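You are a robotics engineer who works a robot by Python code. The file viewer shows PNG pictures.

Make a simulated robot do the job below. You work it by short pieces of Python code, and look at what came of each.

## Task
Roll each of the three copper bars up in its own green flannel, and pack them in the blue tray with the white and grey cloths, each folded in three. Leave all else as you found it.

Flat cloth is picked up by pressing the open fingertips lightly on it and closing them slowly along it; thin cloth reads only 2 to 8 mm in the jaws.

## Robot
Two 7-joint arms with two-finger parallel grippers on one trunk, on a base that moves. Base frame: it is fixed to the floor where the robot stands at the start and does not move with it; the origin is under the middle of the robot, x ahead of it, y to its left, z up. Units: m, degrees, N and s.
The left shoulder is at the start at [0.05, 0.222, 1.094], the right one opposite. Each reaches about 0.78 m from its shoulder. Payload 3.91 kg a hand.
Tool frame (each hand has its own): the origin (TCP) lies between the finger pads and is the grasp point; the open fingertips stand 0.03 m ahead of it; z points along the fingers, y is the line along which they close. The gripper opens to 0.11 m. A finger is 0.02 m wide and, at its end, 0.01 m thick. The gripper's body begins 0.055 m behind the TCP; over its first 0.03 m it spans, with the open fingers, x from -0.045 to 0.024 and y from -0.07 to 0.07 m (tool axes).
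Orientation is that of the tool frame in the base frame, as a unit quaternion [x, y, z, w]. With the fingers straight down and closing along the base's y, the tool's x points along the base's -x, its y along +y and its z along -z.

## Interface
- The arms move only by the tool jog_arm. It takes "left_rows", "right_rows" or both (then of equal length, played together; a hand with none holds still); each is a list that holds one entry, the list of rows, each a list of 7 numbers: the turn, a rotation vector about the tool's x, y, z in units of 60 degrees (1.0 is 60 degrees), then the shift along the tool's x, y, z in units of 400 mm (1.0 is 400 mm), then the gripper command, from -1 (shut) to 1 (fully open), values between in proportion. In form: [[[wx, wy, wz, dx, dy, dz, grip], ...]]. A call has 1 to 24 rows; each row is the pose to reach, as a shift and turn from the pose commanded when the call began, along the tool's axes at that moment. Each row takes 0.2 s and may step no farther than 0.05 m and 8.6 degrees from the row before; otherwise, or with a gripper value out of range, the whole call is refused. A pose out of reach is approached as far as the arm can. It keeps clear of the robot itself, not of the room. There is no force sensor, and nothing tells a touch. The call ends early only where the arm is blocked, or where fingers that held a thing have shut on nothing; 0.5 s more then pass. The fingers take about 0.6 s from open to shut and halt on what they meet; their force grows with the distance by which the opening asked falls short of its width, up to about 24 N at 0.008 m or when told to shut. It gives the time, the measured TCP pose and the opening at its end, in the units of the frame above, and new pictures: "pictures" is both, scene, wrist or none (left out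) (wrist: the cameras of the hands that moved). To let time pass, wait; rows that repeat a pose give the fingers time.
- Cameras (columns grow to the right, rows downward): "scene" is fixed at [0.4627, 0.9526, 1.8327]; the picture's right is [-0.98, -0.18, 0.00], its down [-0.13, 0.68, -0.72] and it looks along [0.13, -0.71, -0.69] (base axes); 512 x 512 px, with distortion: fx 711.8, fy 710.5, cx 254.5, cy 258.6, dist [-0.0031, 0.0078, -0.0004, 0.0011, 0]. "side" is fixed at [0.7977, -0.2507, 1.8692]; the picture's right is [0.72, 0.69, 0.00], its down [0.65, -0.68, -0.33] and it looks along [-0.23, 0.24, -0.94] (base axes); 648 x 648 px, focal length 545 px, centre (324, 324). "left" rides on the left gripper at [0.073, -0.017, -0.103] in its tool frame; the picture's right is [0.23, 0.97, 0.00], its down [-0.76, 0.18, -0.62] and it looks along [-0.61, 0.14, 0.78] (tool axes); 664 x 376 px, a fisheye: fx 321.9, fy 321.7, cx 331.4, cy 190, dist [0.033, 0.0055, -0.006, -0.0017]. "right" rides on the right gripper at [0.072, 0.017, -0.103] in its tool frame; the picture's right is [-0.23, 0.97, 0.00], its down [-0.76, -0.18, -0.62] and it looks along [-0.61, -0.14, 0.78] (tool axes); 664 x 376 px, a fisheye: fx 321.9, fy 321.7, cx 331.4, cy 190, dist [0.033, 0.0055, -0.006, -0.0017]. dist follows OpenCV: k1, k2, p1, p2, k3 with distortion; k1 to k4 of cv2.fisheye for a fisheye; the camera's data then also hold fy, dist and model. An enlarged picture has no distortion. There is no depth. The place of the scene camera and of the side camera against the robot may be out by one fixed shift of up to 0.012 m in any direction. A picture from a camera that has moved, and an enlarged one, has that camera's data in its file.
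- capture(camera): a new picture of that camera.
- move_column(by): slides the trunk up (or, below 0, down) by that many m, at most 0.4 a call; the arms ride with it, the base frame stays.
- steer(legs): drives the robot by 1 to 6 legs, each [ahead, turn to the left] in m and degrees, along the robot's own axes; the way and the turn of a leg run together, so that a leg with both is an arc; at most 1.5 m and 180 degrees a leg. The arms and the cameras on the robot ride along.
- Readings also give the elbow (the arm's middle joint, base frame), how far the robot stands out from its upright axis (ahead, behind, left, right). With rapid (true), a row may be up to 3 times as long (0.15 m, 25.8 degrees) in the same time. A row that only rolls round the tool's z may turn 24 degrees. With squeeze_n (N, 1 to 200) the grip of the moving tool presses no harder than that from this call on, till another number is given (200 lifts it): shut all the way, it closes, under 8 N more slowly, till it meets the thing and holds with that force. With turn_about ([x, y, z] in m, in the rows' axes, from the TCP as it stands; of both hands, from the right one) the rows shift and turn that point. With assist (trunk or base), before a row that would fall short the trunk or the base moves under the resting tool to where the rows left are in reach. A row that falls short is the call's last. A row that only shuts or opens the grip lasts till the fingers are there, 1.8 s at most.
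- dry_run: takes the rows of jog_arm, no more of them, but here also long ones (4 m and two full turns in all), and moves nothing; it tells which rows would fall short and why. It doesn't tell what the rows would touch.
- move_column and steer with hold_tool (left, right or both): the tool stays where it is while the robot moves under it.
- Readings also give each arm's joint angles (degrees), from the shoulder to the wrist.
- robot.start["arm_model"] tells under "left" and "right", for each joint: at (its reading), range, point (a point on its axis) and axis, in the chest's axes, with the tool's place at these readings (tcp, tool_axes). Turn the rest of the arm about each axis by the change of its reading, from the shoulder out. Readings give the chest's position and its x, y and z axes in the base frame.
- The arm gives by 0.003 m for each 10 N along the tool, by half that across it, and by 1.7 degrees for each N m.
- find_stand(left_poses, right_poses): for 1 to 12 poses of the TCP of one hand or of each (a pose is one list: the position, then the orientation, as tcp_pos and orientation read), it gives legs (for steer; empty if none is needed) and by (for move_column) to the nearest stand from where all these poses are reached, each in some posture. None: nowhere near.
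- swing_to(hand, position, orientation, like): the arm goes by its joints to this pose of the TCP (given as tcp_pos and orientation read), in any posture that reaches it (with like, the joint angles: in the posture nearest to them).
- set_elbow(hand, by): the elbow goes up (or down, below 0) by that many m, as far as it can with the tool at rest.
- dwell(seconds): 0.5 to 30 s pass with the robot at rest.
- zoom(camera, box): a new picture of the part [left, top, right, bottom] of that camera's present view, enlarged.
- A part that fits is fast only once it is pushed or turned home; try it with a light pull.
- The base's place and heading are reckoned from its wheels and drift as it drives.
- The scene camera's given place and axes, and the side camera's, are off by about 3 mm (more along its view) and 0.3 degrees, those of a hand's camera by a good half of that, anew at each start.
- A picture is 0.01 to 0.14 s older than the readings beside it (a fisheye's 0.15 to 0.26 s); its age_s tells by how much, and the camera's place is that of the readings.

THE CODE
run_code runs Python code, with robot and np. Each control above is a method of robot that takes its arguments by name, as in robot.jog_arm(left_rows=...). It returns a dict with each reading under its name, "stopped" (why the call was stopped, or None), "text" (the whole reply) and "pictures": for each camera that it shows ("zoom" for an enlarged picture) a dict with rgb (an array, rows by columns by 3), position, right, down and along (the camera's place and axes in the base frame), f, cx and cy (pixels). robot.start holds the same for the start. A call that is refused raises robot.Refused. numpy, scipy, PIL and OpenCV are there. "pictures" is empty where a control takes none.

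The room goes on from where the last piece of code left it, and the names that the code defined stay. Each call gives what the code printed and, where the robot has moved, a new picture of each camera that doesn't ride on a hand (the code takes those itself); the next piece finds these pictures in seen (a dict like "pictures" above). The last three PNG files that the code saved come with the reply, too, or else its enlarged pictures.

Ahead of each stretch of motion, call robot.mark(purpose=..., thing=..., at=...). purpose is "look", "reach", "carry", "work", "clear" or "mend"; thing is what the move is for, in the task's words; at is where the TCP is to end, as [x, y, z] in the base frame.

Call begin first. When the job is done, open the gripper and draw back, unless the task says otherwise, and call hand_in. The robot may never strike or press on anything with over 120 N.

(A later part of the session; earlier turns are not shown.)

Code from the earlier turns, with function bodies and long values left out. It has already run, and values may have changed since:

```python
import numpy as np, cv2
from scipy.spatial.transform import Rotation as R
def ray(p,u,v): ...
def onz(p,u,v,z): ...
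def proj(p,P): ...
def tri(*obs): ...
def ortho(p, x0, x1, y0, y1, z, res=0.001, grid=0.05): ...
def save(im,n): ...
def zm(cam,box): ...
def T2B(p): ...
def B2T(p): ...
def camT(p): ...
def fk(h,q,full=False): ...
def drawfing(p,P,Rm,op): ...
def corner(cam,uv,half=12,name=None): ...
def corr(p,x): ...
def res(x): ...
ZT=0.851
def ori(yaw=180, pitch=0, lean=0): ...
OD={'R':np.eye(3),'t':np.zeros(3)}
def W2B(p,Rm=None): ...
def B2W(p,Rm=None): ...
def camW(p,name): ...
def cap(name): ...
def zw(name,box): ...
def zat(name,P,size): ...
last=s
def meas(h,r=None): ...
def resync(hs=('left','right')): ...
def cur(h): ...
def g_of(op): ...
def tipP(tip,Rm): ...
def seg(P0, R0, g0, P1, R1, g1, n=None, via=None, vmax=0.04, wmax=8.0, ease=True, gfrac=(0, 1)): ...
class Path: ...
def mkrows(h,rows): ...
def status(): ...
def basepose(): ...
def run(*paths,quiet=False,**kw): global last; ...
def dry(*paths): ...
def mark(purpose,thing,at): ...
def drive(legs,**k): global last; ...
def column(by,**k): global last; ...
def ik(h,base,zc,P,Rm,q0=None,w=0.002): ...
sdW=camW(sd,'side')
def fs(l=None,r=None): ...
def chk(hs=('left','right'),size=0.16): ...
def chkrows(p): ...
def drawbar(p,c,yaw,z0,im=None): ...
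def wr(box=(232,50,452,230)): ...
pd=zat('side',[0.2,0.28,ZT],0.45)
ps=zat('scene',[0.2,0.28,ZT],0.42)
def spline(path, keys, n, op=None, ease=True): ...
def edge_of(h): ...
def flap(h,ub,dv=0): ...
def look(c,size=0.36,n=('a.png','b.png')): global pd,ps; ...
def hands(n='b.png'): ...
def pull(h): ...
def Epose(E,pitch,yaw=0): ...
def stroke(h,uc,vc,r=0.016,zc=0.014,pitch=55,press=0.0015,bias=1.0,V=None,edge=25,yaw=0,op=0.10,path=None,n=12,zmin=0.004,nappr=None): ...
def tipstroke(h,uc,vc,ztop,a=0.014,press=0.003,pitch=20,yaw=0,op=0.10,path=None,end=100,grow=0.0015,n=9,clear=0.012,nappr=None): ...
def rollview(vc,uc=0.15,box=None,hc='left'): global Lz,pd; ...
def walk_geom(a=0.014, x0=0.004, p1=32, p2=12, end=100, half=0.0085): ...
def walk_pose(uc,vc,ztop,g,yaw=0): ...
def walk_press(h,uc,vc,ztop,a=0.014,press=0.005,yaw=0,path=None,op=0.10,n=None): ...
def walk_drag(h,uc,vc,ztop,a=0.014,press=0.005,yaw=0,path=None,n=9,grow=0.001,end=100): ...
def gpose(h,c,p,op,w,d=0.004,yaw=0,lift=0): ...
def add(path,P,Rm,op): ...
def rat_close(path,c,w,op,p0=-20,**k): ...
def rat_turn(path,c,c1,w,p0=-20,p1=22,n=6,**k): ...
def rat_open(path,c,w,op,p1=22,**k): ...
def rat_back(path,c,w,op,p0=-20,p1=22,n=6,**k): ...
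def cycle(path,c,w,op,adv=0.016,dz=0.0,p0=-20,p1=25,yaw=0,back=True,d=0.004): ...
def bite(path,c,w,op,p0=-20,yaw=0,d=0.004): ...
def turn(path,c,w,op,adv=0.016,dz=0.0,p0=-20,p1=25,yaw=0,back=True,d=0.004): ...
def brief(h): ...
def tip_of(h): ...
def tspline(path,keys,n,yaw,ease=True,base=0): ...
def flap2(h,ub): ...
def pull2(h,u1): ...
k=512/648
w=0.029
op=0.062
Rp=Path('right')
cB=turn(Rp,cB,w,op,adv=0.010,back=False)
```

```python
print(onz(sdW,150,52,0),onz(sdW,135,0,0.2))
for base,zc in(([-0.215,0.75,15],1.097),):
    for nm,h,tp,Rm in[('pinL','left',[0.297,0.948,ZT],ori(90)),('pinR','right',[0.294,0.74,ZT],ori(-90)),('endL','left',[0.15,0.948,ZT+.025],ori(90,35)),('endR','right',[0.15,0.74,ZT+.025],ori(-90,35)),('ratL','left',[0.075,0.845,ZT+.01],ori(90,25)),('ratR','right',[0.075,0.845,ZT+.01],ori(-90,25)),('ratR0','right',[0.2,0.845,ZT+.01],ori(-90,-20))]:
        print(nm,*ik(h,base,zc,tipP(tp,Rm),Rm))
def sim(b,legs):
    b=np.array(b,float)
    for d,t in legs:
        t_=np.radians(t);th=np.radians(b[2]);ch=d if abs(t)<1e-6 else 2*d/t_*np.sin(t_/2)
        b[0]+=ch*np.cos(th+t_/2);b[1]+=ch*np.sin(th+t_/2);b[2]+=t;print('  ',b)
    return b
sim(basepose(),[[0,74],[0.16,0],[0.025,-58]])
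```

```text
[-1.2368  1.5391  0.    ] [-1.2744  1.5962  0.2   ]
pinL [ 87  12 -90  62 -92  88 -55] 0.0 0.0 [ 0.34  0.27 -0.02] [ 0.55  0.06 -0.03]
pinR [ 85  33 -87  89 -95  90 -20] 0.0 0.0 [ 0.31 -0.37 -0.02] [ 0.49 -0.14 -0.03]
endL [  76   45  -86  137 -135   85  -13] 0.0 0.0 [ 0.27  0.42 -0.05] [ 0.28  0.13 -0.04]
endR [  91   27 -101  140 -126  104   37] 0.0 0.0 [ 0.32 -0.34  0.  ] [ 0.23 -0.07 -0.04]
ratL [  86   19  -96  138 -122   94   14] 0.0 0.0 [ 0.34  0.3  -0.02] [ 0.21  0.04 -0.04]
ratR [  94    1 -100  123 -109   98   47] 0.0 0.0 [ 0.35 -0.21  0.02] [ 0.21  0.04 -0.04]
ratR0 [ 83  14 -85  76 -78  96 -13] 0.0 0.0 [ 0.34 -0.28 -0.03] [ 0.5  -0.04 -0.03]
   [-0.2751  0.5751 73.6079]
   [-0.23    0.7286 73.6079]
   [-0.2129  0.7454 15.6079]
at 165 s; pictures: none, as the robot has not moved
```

```python
mark('reach','third green flannel',[0.11,1.09,0.98])
drive([[0,74],[0.16,0],[0.022,-58]])
save(chk(),'a.png')
```

```text
stopped None
left tcp [0.1119 1.0841 0.98  ] err mm [0. 0. 0.] deg 0.0 open 0.035 q [ 113   64 -103  124  -90   84  -31]
right tcp [0.1715 0.7683 0.985 ] err mm [0. 0. 0.] deg 0.0 open 0.0403 q [ 124   28 -111  118  -75   72   -7]
t 171.7 base [-0.2111  0.7343 16.2079] chest z 1.0979
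at 172 s; pictures: scene, side, a.png
```

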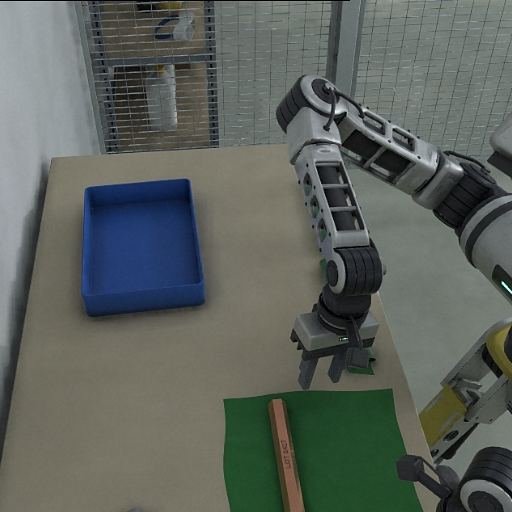

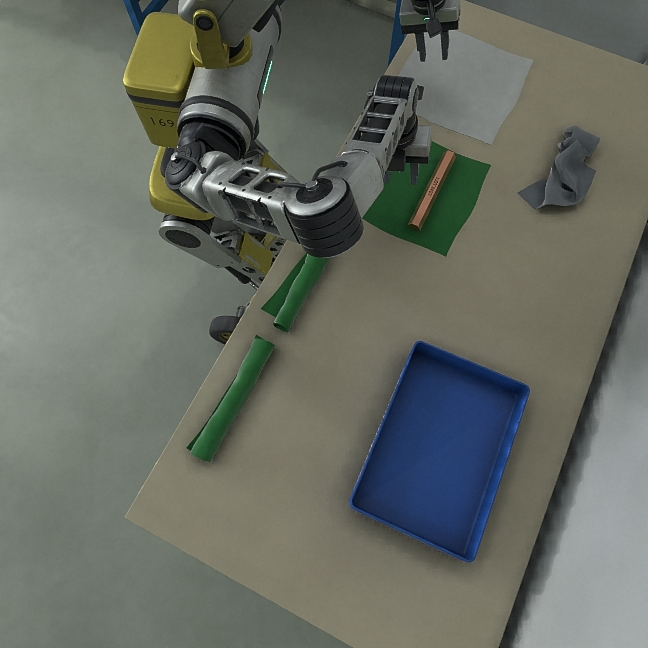

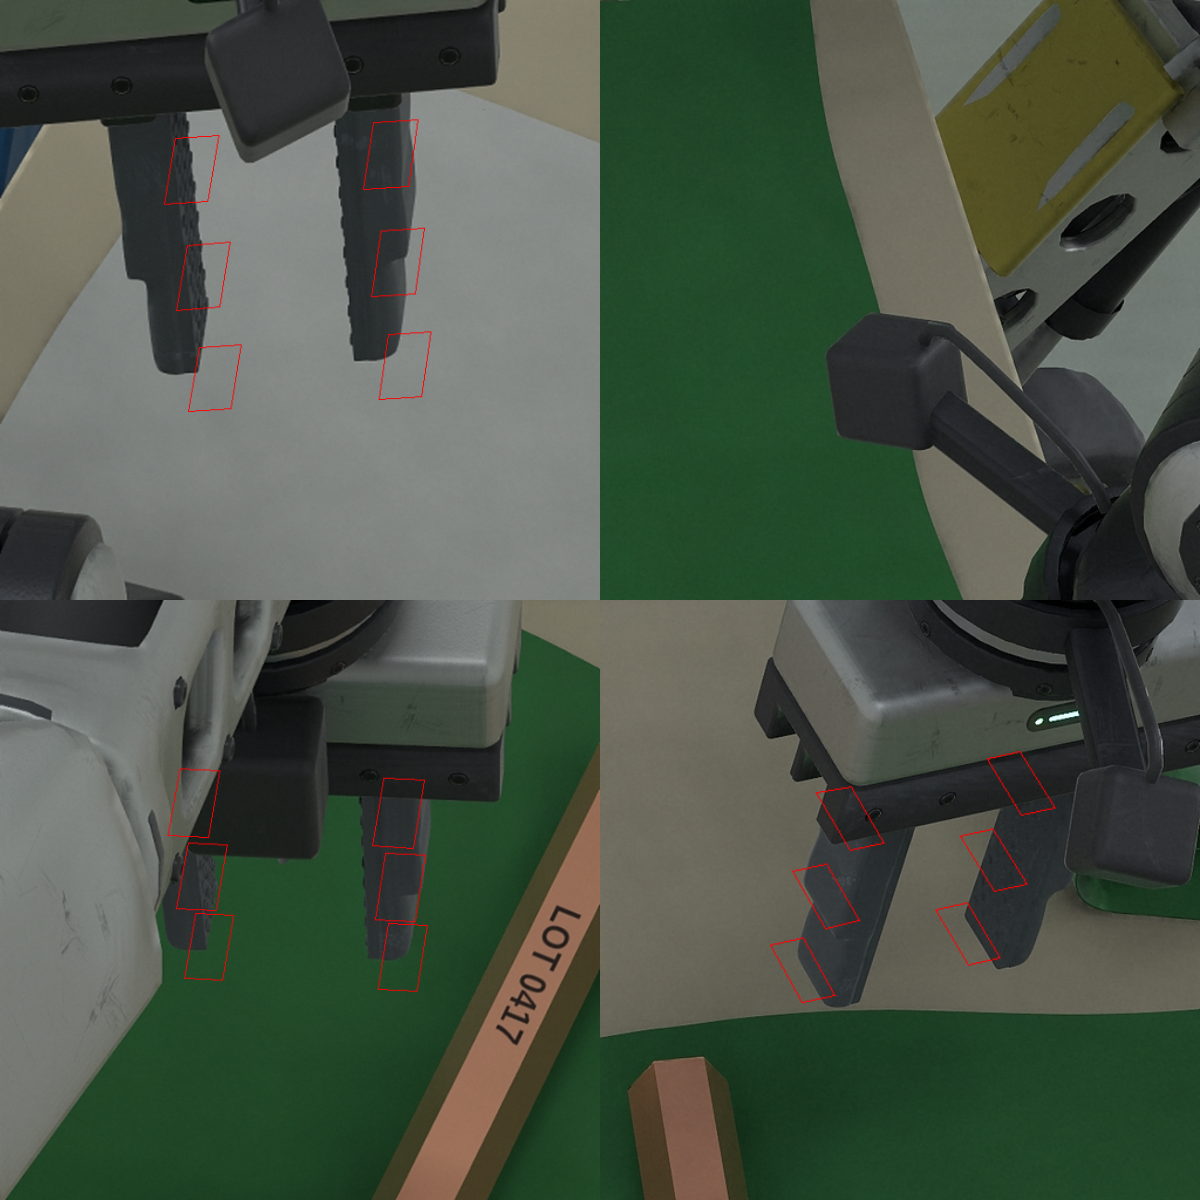

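```python
def fit_od(src,dst):
    src=np.array(src)[:,:2];dst=np.array(dst)[:,:2];a=src-src.mean(0);b=dst-dst.mean(0)
    th=np.arctan2((a[:,0]*b[:,1]-a[:,1]*b[:,0]).sum(),(a*b).sum()) if len(src)>1 else 0
    Rz=R.from_rotvec([0,0,th]).as_matrix();t=np.r_[dst.mean(0),0]-Rz@np.r_[src.mean(0),0]
    OD['R']=Rz@OD['R'];OD['t']=Rz@OD['t']+t
    print('dth',np.degrees(th),'shift',dst-src,'resid',dst-(src@Rz[:2,:2].T+t[:2]))
def fix(offs,size=0.16):
    src=[];dst=[]
    for h,c,dx,dy in offs:
        P,Rm=B2W(*meas(h));p=zat(c,P+0.01*Rm[:,2],size);T=P+0.03*Rm[:,2];uv=proj(p,T)[0];k=p['rgb'].shape[0]/600
        src.append(T);dst.append(onz(p,uv[0]+dx*k,uv[1]+dy*k,T[2]))
    fit_od(src,dst)
fix([('left','side',-35,-33),('right','side',-18,-28),('right','scene',27,12)])
def edges_on(p,ref,box,z=None,res=0.001):
    z=ZT+.0012 if z is None else z
    a=ortho(p,*box,z,res=res,grid=0.05);b=ortho(ref,*box,z,res=res,grid=0)
    e=cv2.Canny(cv2.GaussianBlur(b,(5,5),1.2),25,60);a[e>0]=(255,0,0);return a
save(np.vstack([edges_on(cap('left'),sdW,(-0.03,0.4,0.6,1.35)),edges_on(cap('right'),sdW,(-0.03,0.4,0.6,1.35))]),'a.png')
save(chk(),'b.png')
```

```text
dth 0.7373734480163693 shift [[-0.0113  0.0056]
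 [-0.0075  0.0057]
 [-0.0065  0.0047]] resid [[-0.0001  0.0008]
 [-0.0005  0.0001]
 [ 0.0006 -0.0009]]
at 172 s; pictures: a.png, b.png
```

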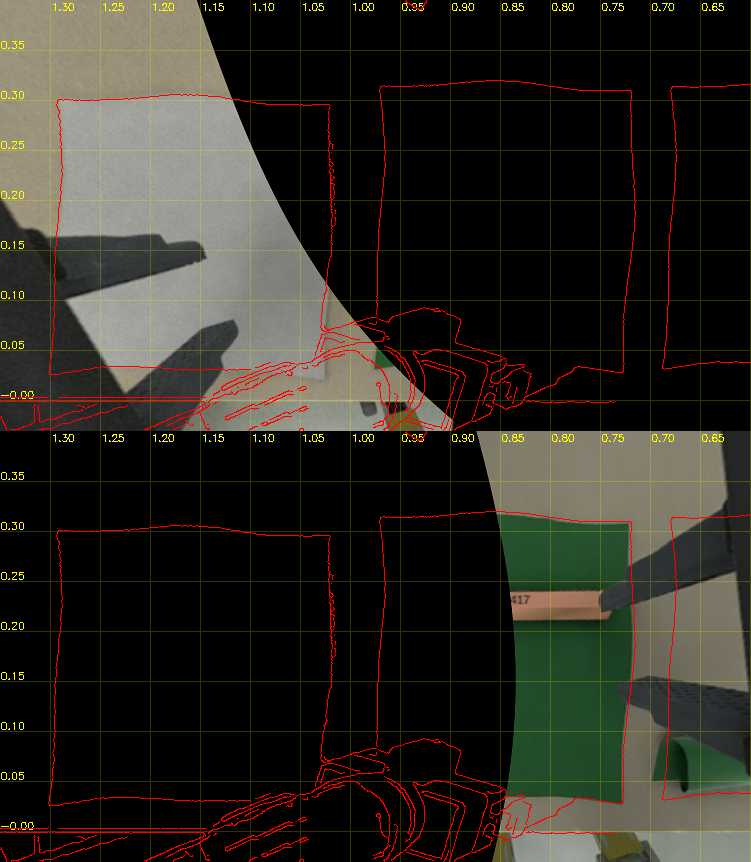

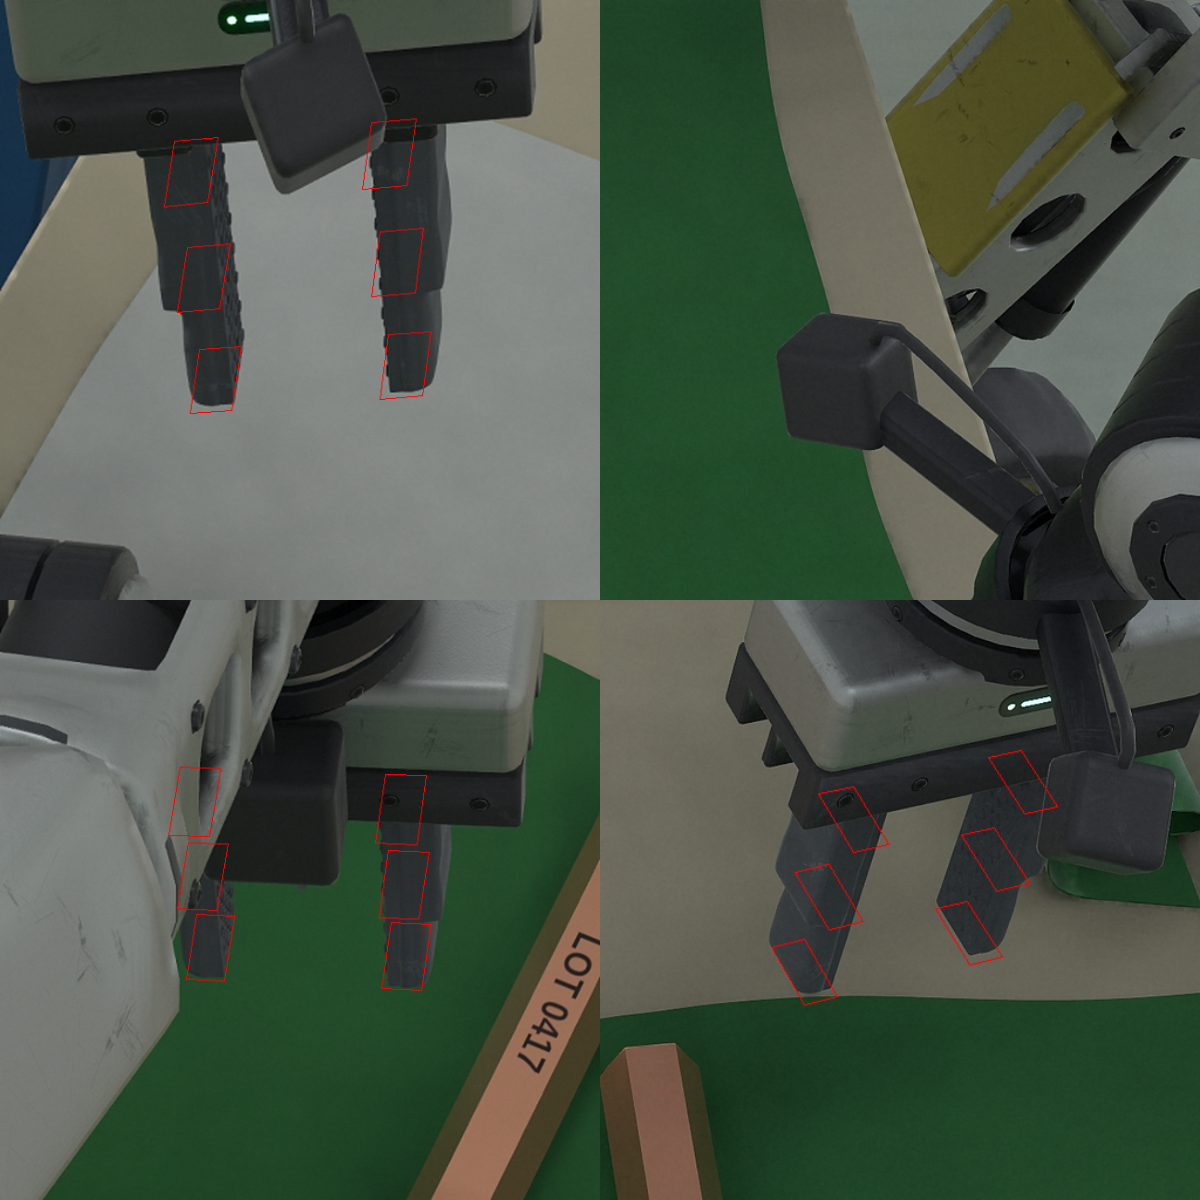

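```python
mark('reach','far edge of the third green flannel',[0.2915,0.949,ZT+0.03])
Lp=Path('left').tip([0.2915,0.949,ZT+0.015],ori(90),op=0.037,via=[[0.28,0.96,1.0]],n=11).tip([0.2915,0.949,ZT-0.0012],n=4).hold(1)
Rp=Path('right').tip([0.289,0.739,ZT+0.015],ori(-90),op=0.032,via=[[0.28,0.735,0.99]],n=11).tip([0.289,0.739,ZT-0.0012],n=4).hold(1)
print(chkrows(Lp),chkrows(Rp))
r=dry(Lp,Rp)
if 'every row' in r['text']:
    run(Lp,Rp)
    save(wr((200,30,460,230)),'a.png')
```

```text
(np.float64(0.031), np.float64(2.5)) (np.float64(0.02), np.float64(2.2))
dry 16 rows: every row is in reach
left tcp [0.2916 0.9482 0.8813] err mm [ 0.1 -0.8  1.5] deg 0.4 open 0.035 q [  94   12 -103   62  -82   81  -57]
right tcp [0.2895 0.7384 0.8816] err mm [ 0.5 -0.6  1.8] deg 0.3 open 0.0313 q [ 107   29 -120   90  -74   69  -20]
t 175.0 base [-0.2177  0.7349 16.8453] chest z 1.0987
at 175 s; pictures: scene, side, a.png
```

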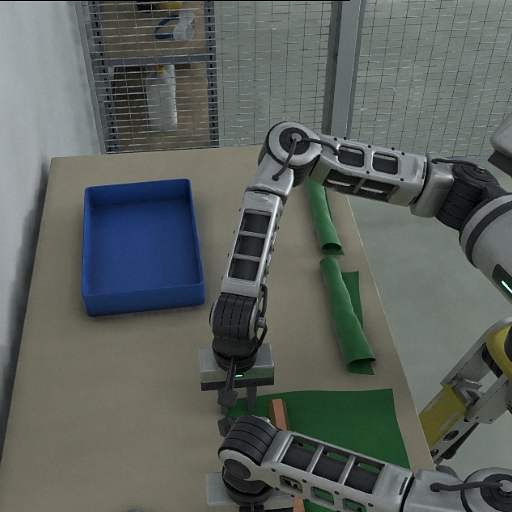

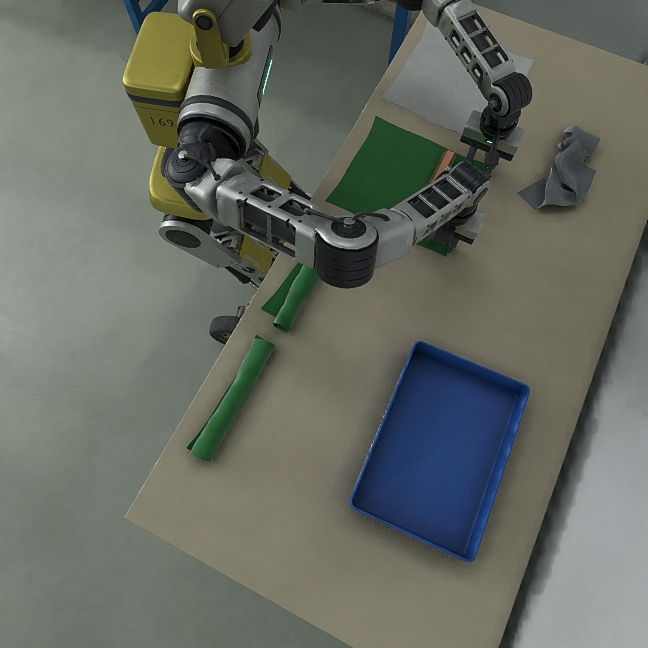

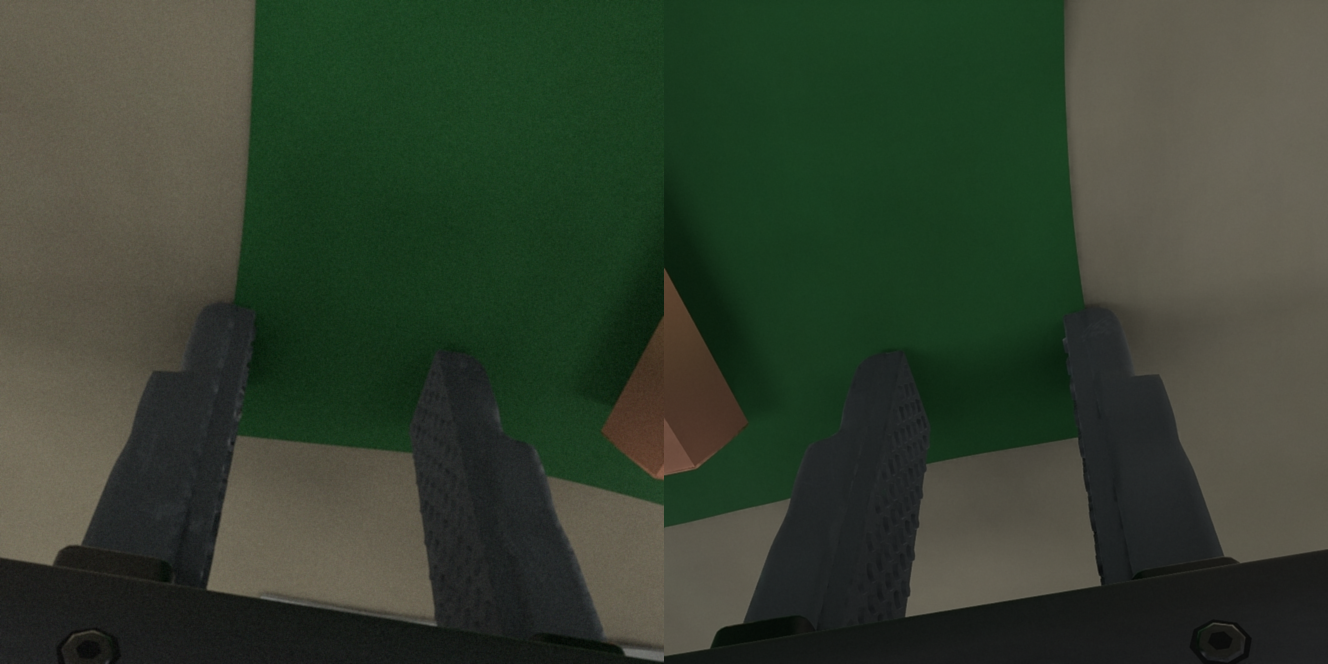

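```python
mark('work','lay the flannel edge over the third bar',[0.15,0.949,ZT+0.045])
Lp=Path('left').by([-0.018,0,0],op=0.004,n=7,ease=False).to(op=0,n=1).hold(1)
Rp=Path('right').by([-0.0155,0,0],op=0.004,n=7,ease=False).to(op=0,n=1).hold(1)
run(Lp,Rp)
save(wr((200,30,460,230)),'c.png')
def flap3(h,ub):
    T=tip_of(h);v=T[1]
    return tspline(Path(h),[(0,T,0),(0.15,[ub+0.039,v,ZT+0.017],3),(0.3,[ub+0.026,v,ZT+0.034],9),(0.46,[ub+0.004,v,ZT+0.040],17),(0.64,[ub-0.018,v,ZT+0.038],25),(0.82,[ub-0.040,v,ZT+0.031],32),(1,[ub-0.058,v,ZT+0.020],37)],18,90 if h=='left' else -90)
if min(last['left_opening'],last['right_opening'])>0.001:
    Lp=flap3('left',0.227);Rp=flap3('right',0.227)
    r=dry(Lp,Rp)
    if 'every row' in r['text']: run(Lp,Rp)
look([0.18,0.84,ZT+.02],0.33);hands()
```

```text
left tcp [0.274  0.9484 0.8813] err mm [ 0.5 -0.6  1.5] deg 0.3 open 0.0071 q [  94   15 -103   69  -82   80  -53]
right tcp [0.2742 0.7393 0.8816] err mm [0.7 0.3 1.8] deg 0.4 open 0.0019 q [ 108   30 -120   94  -75   69  -17]
t 177.5 base [-0.2177  0.7349 16.8453] chest z 1.0985
dry 18 rows: every row is in reach
left tcp [0.1512 0.9487 0.8957] err mm [ 0.3 -0.3  0.7] deg 0.3 open 0.0019 q [  99   42 -112  133 -134   67   -3]
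right tcp [0.1513 0.739  0.8948] err mm [ 0.4 -0.  -0.2] deg 0.2 open 0.0019 q [ 118   15 -127  137 -118   78   52]
t 181.6 base [-0.2177  0.7349 16.8453] chest z 1.0989
at 182 s; pictures: scene, side, c.png, a.png, b.png
```

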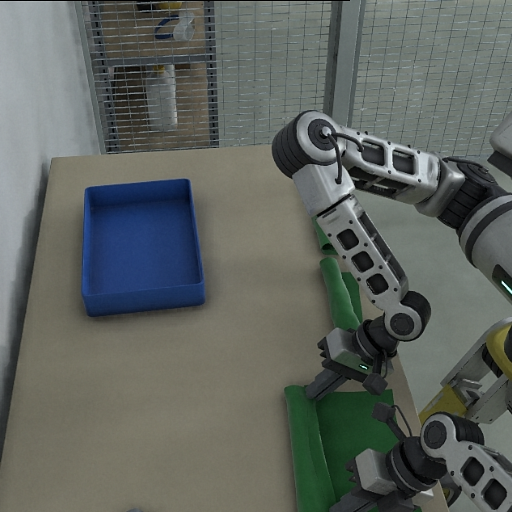

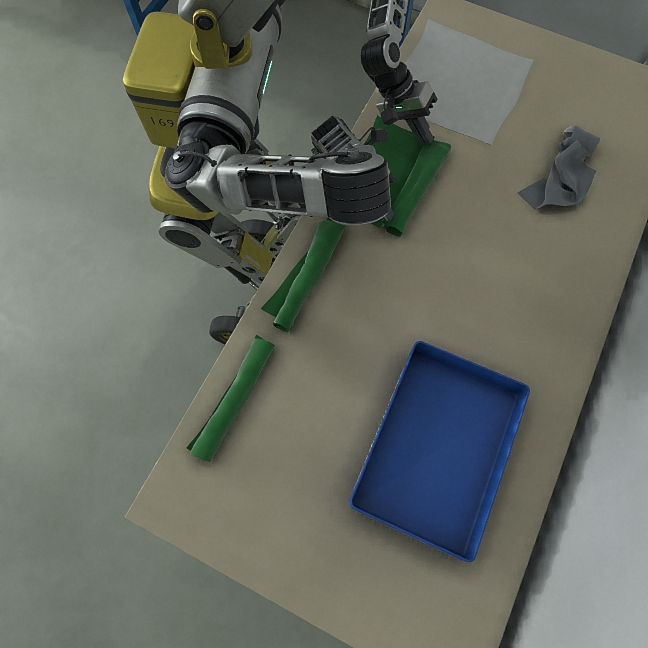

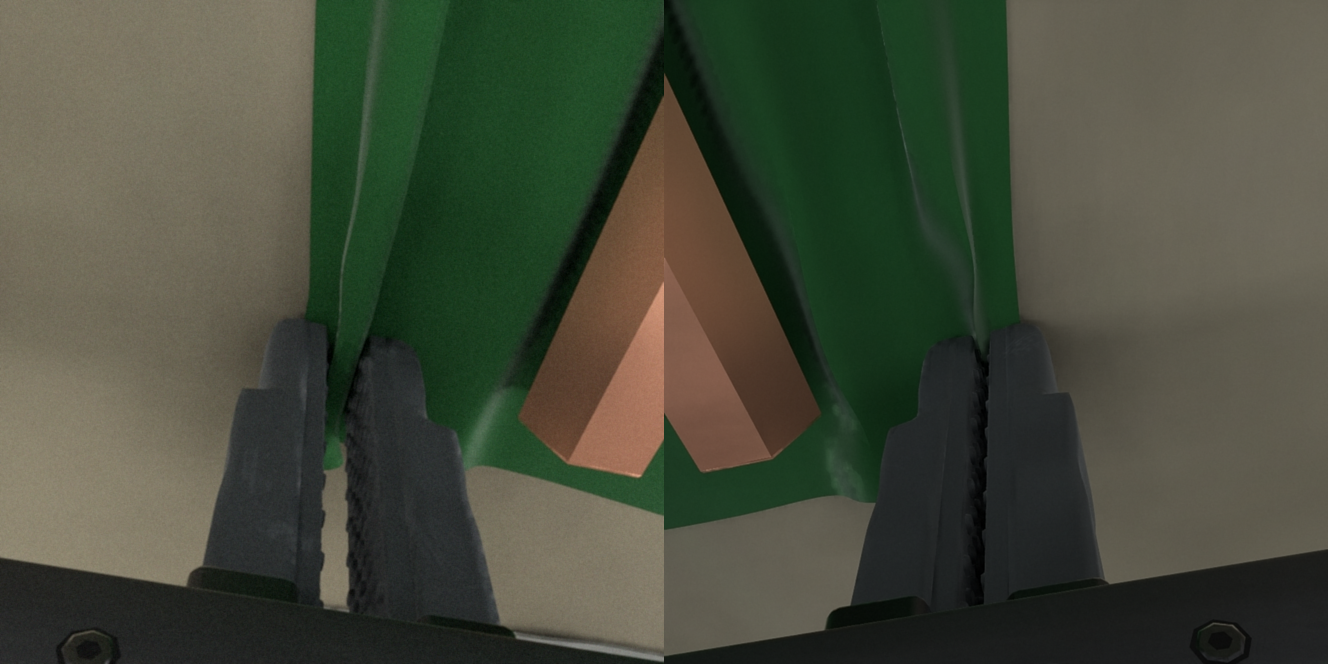

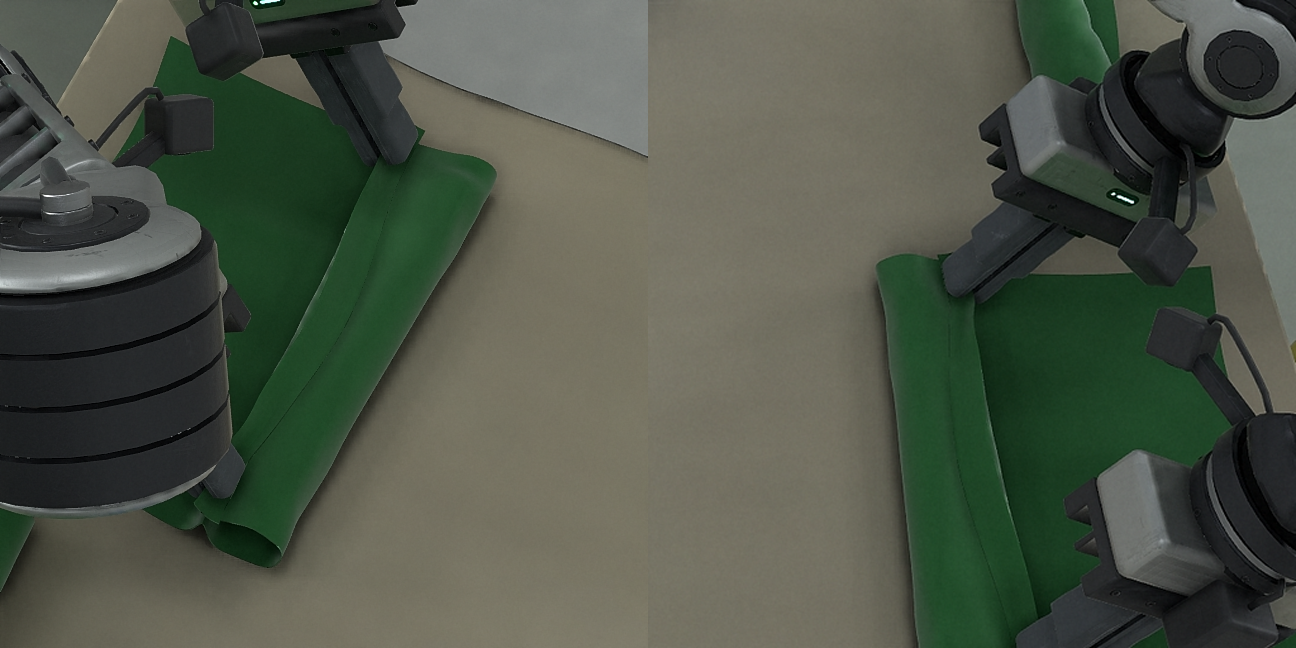

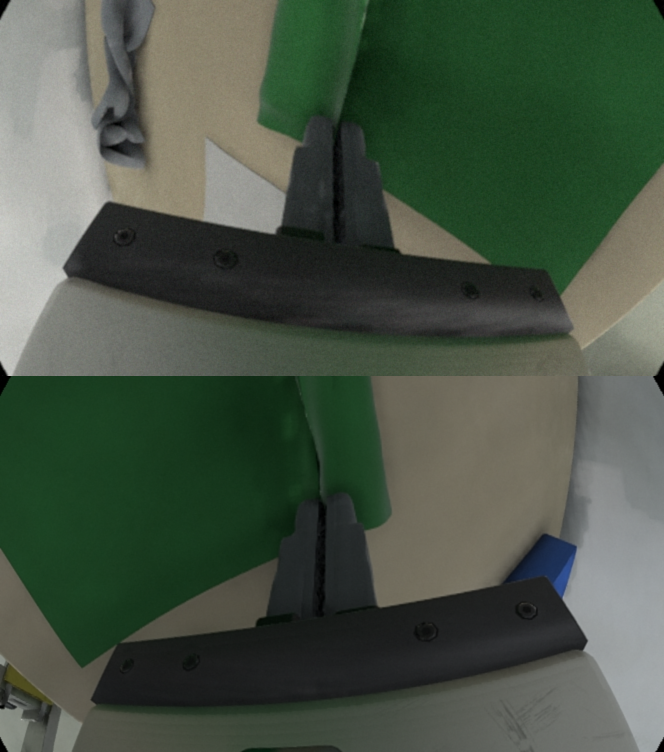

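```python
mark('clear','third green flannel',[0.12,1.12,0.99])
Lp=Path('left').by([0,0,0.002],op=0.022,n=2).by([-0.026,0,0.008],Rm=ori(90,31),n=4).to([0.10,1.13,0.99],ori(120,5),op=0.04,via=[[0.12,0.95,0.97]],n=9)
Rp=Path('right').by([0,0,0.002],op=0.022,n=2).by([-0.026,0,0.008],Rm=ori(-90,31),n=4).to([0.195,0.844,0.945],ori(-90,-10),op=0.058,via=[[0.13,0.74,0.96],[0.18,0.82,0.96]],n=9)
print(chkrows(Lp),chkrows(Rp))
r=dry(Lp,Rp)
if 'every row' in r['text']: run(Lp,Rp)
look([0.18,0.84,ZT+.02],0.33)
save(cv2.convertScaleAbs(drawbar(cap('right'),(0.197,0.844),0,ZT+.001),alpha=1.3),'b.png')
save(cv2.convertScaleAbs(drawbar(zw('left',[150,0,400,100]),(0.197,0.844),0,ZT+.001),alpha=1.3),'c.png')
```

```text
(np.float64(0.03), np.float64(5.5)) (np.float64(0.021), np.float64(5.7))
dry 15 rows: every row is in reach
left tcp [0.0996 1.1302 0.99  ] err mm [-0.4  0.2  0. ] deg 0.3 open 0.0384 q [ 114   65 -103  111  -80   90  -31]
right tcp [0.1949 0.8436 0.9447] err mm [-0.1 -0.4 -0.3] deg 0.3 open 0.0577 q [ 107   15 -107   87  -62   80   -8]
t 185.3 base [-0.2177  0.7349 16.8453] chest z 1.0989
at 185 s; pictures: scene, side, a.png, b.png, c.png
```

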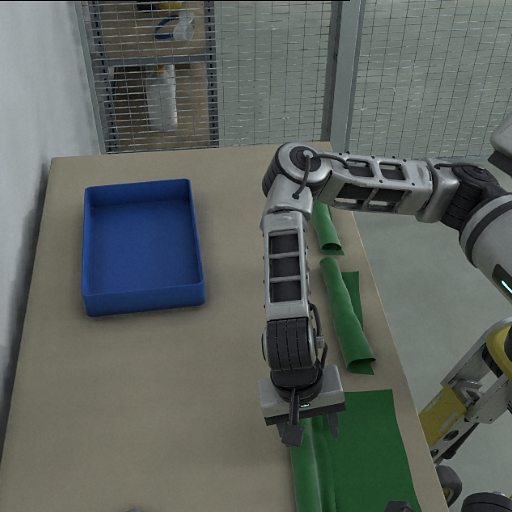

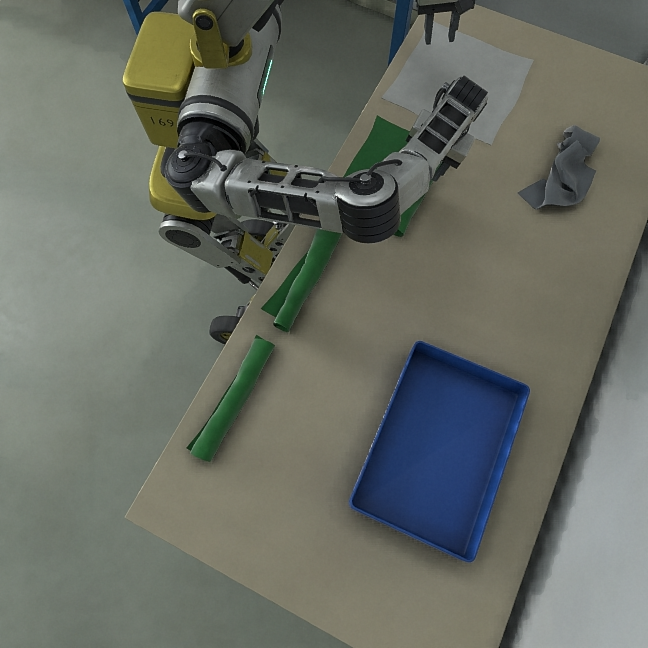

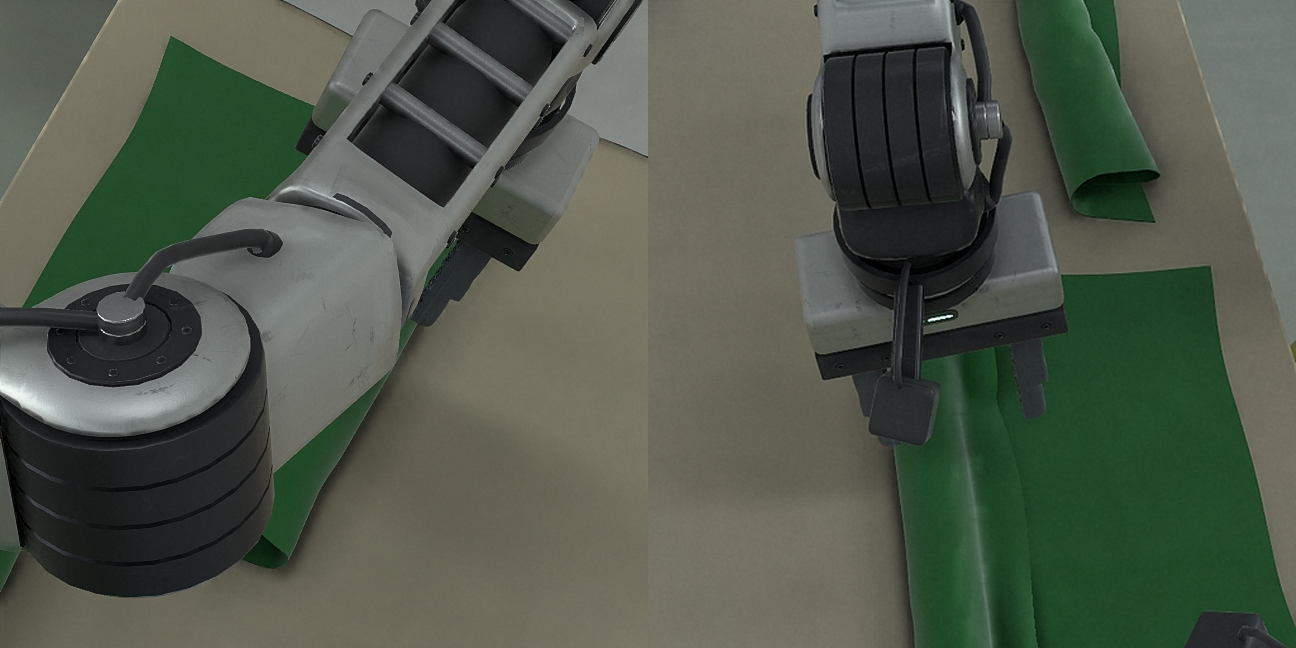

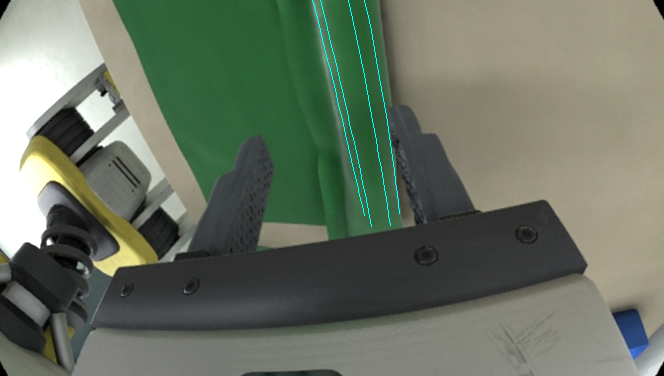

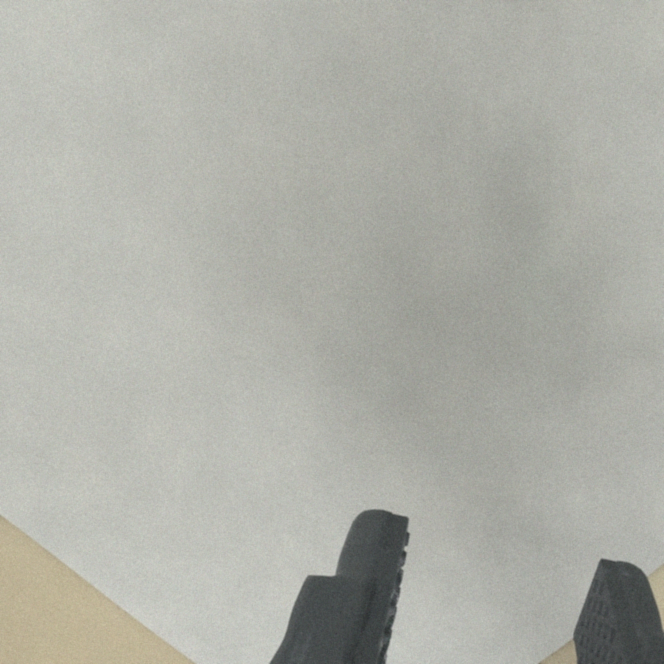

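```python
cC=np.array([0.197,0.844,0.8648]);w=0.028;op=0.058
P0,R0=gpose('right',cC,-20,op,w)
mark('work','roll the third bar up in its flannel',P0)
Rp=Path('right').to(P0,R0,op=op,via=[P0+[0.008,0,0.025]],n=5);bite(Rp,cC,w,op);run(Rp,quiet=True);brief('right')
for dz,adv in((0.0005,0.016),(0.0007,0.016),(0.0005,0.016),(0.0003,0.015)):
    Rp=Path('right');cC=turn(Rp,cC,w,op,adv=adv,dz=dz);bite(Rp,cC,w,op);run(Rp,quiet=True);brief('right')
look([0.14,0.84,ZT+.02],0.33);hands();print(cC)
```

```text
right open 0.027 err [-0.1  0.1  1.9] q [  97   13 -107   76  -59   82  -16]
right open 0.0276 err [0.  0.3 2.1] q [  99   13 -108   80  -58   80  -14]
right open 0.0276 err [ 0.1 -0.3  1.9] q [ 100   14 -109   84  -58   78  -12]
right open 0.0273 err [0.  0.1 1.6] q [ 102   14 -110   87  -56   76  -10]
right open 0.0273 err [-0.1  0.2  2.3] q [ 102   14 -111   91  -57   74   -7]
[0.134  0.844  0.8668]
at 203 s; pictures: scene, side, a.png, b.png
```

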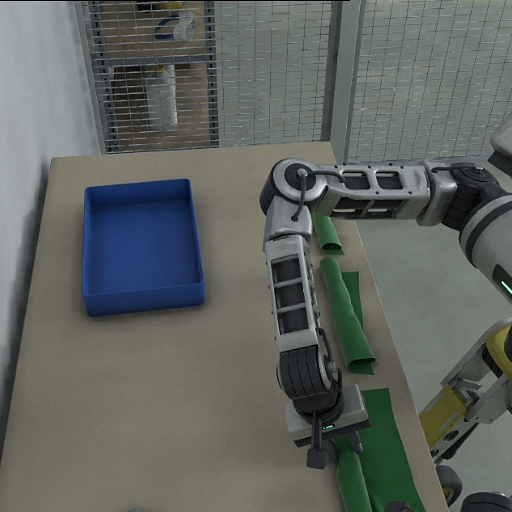

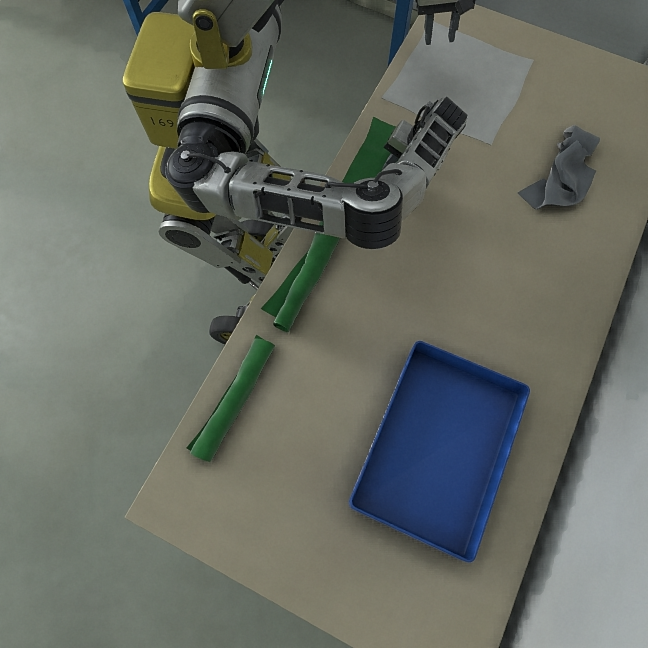

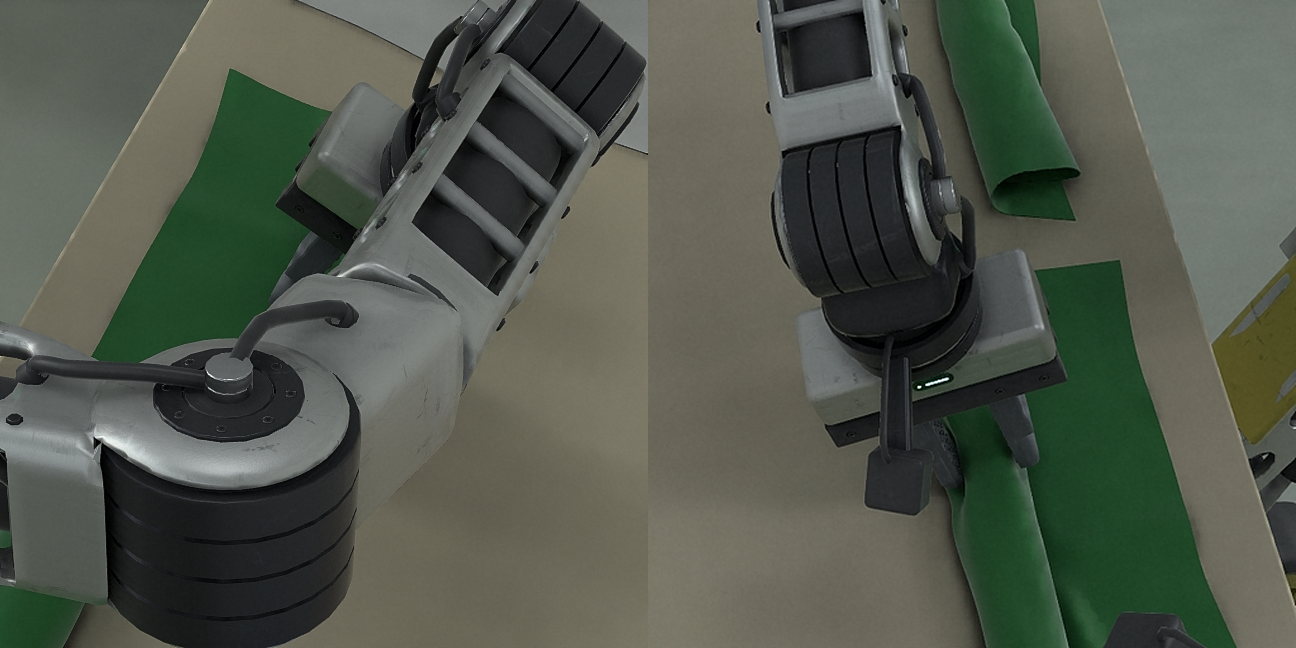

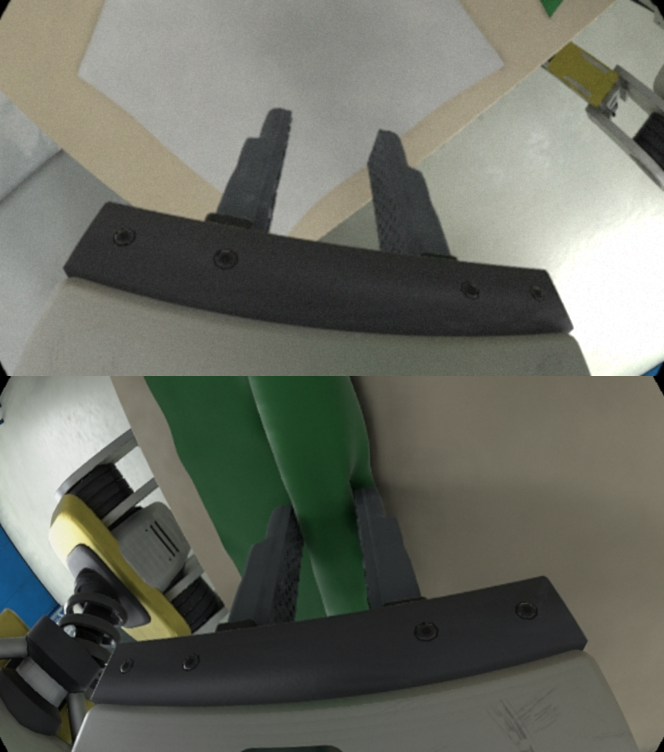

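```python
w=0.029;op=0.06
for i in range(4):
    Rp=Path('right');cC=turn(Rp,cC,w,op,adv=0.0105,dz=0.0001);bite(Rp,cC,w,op);run(Rp,quiet=True);brief('right')
look([0.1,0.84,ZT+.02],0.33);print(cC)
pr=cap('right');save(ortho(pr,-0.02,0.2,0.65,1.0,ZT+.001,res=0.0005,grid=0.02),'b.png')
```

```text
right open 0.0279 err [ 0.  -0.   2.7] q [ 103   14 -111   93  -56   72   -5]
right open 0.0279 err [ 0.1 -0.1  1.4] q [ 104   13 -112   95  -56   71   -4]
right open 0.0279 err [ 0.3 -0.   2.5] q [ 105   13 -113   97  -55   69   -2]
right open 0.0282 err [0.5 0.2 1.7] q [ 106   12 -113   99  -55   68    0]
[0.092  0.844  0.8672]
at 219 s; pictures: scene, side, a.png, b.png
```

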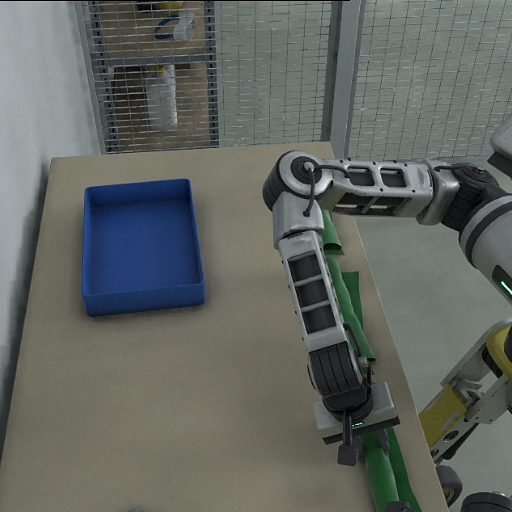

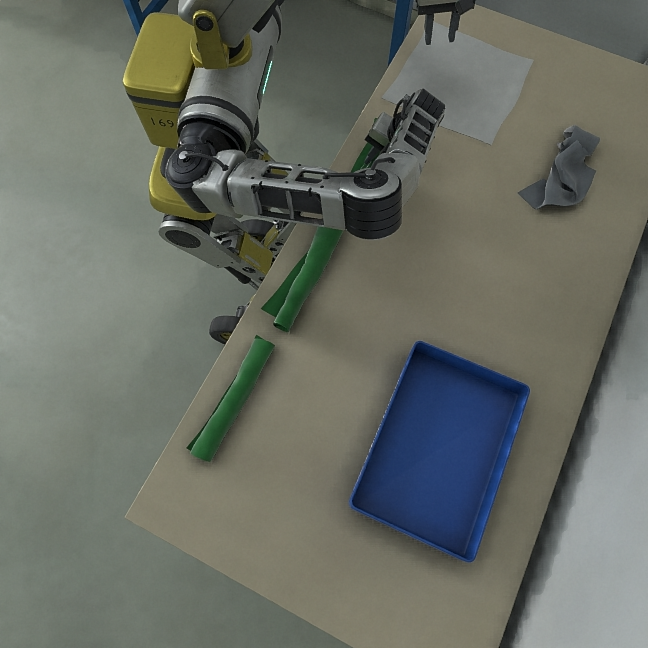

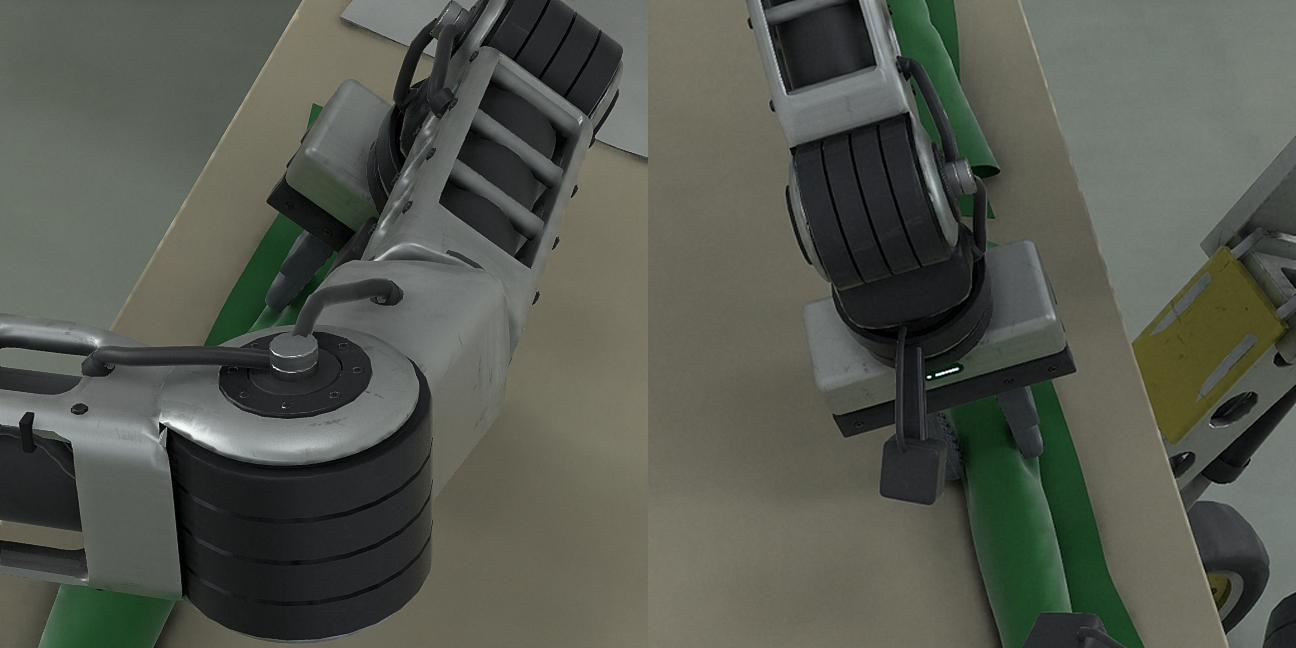

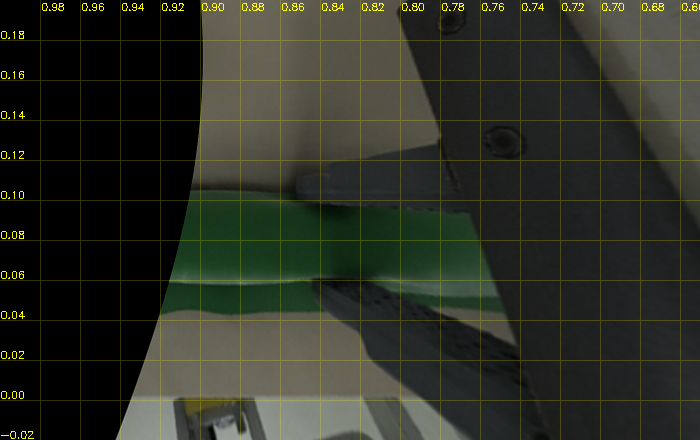

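```python
Rp=Path('right');cC=turn(Rp,cC,w,op,adv=0.011,back=False);Rp.to([0.24,0.80,0.99],ori(-90,10),op=0.04,via=[[0.06,0.844,0.99]],n=8,gfrac=(0.5,1))
print(chkrows(Rp))
r=dry(Rp)
if 'every row' in r['text']: run(Rp)
Gd=zat('side',[0.46,1.03,ZT+.01],0.30);save(cv2.convertScaleAbs(Gd['rgb'],alpha=1.6),'a.png')
hands();print(cC)
```

```text
(np.float64(0.035), np.float64(7.5))
dry 16 rows: every row is in reach
left tcp [0.1    1.1299 0.99  ] err mm [-0.  -0.1  0. ] deg 0.2 open 0.0384 q [ 116   65 -105  111  -79   89  -31]
right tcp [0.2402 0.7994 0.9901] err mm [ 0.2 -0.6  0.1] deg 0.1 open 0.0406 q [ 125   19 -118   98  -69   72   -5]
t 222.3 base [-0.2177  0.7349 16.8453] chest z 1.0975
[0.081  0.844  0.8672]
at 222 s; pictures: scene, side, a.png, b.png
```

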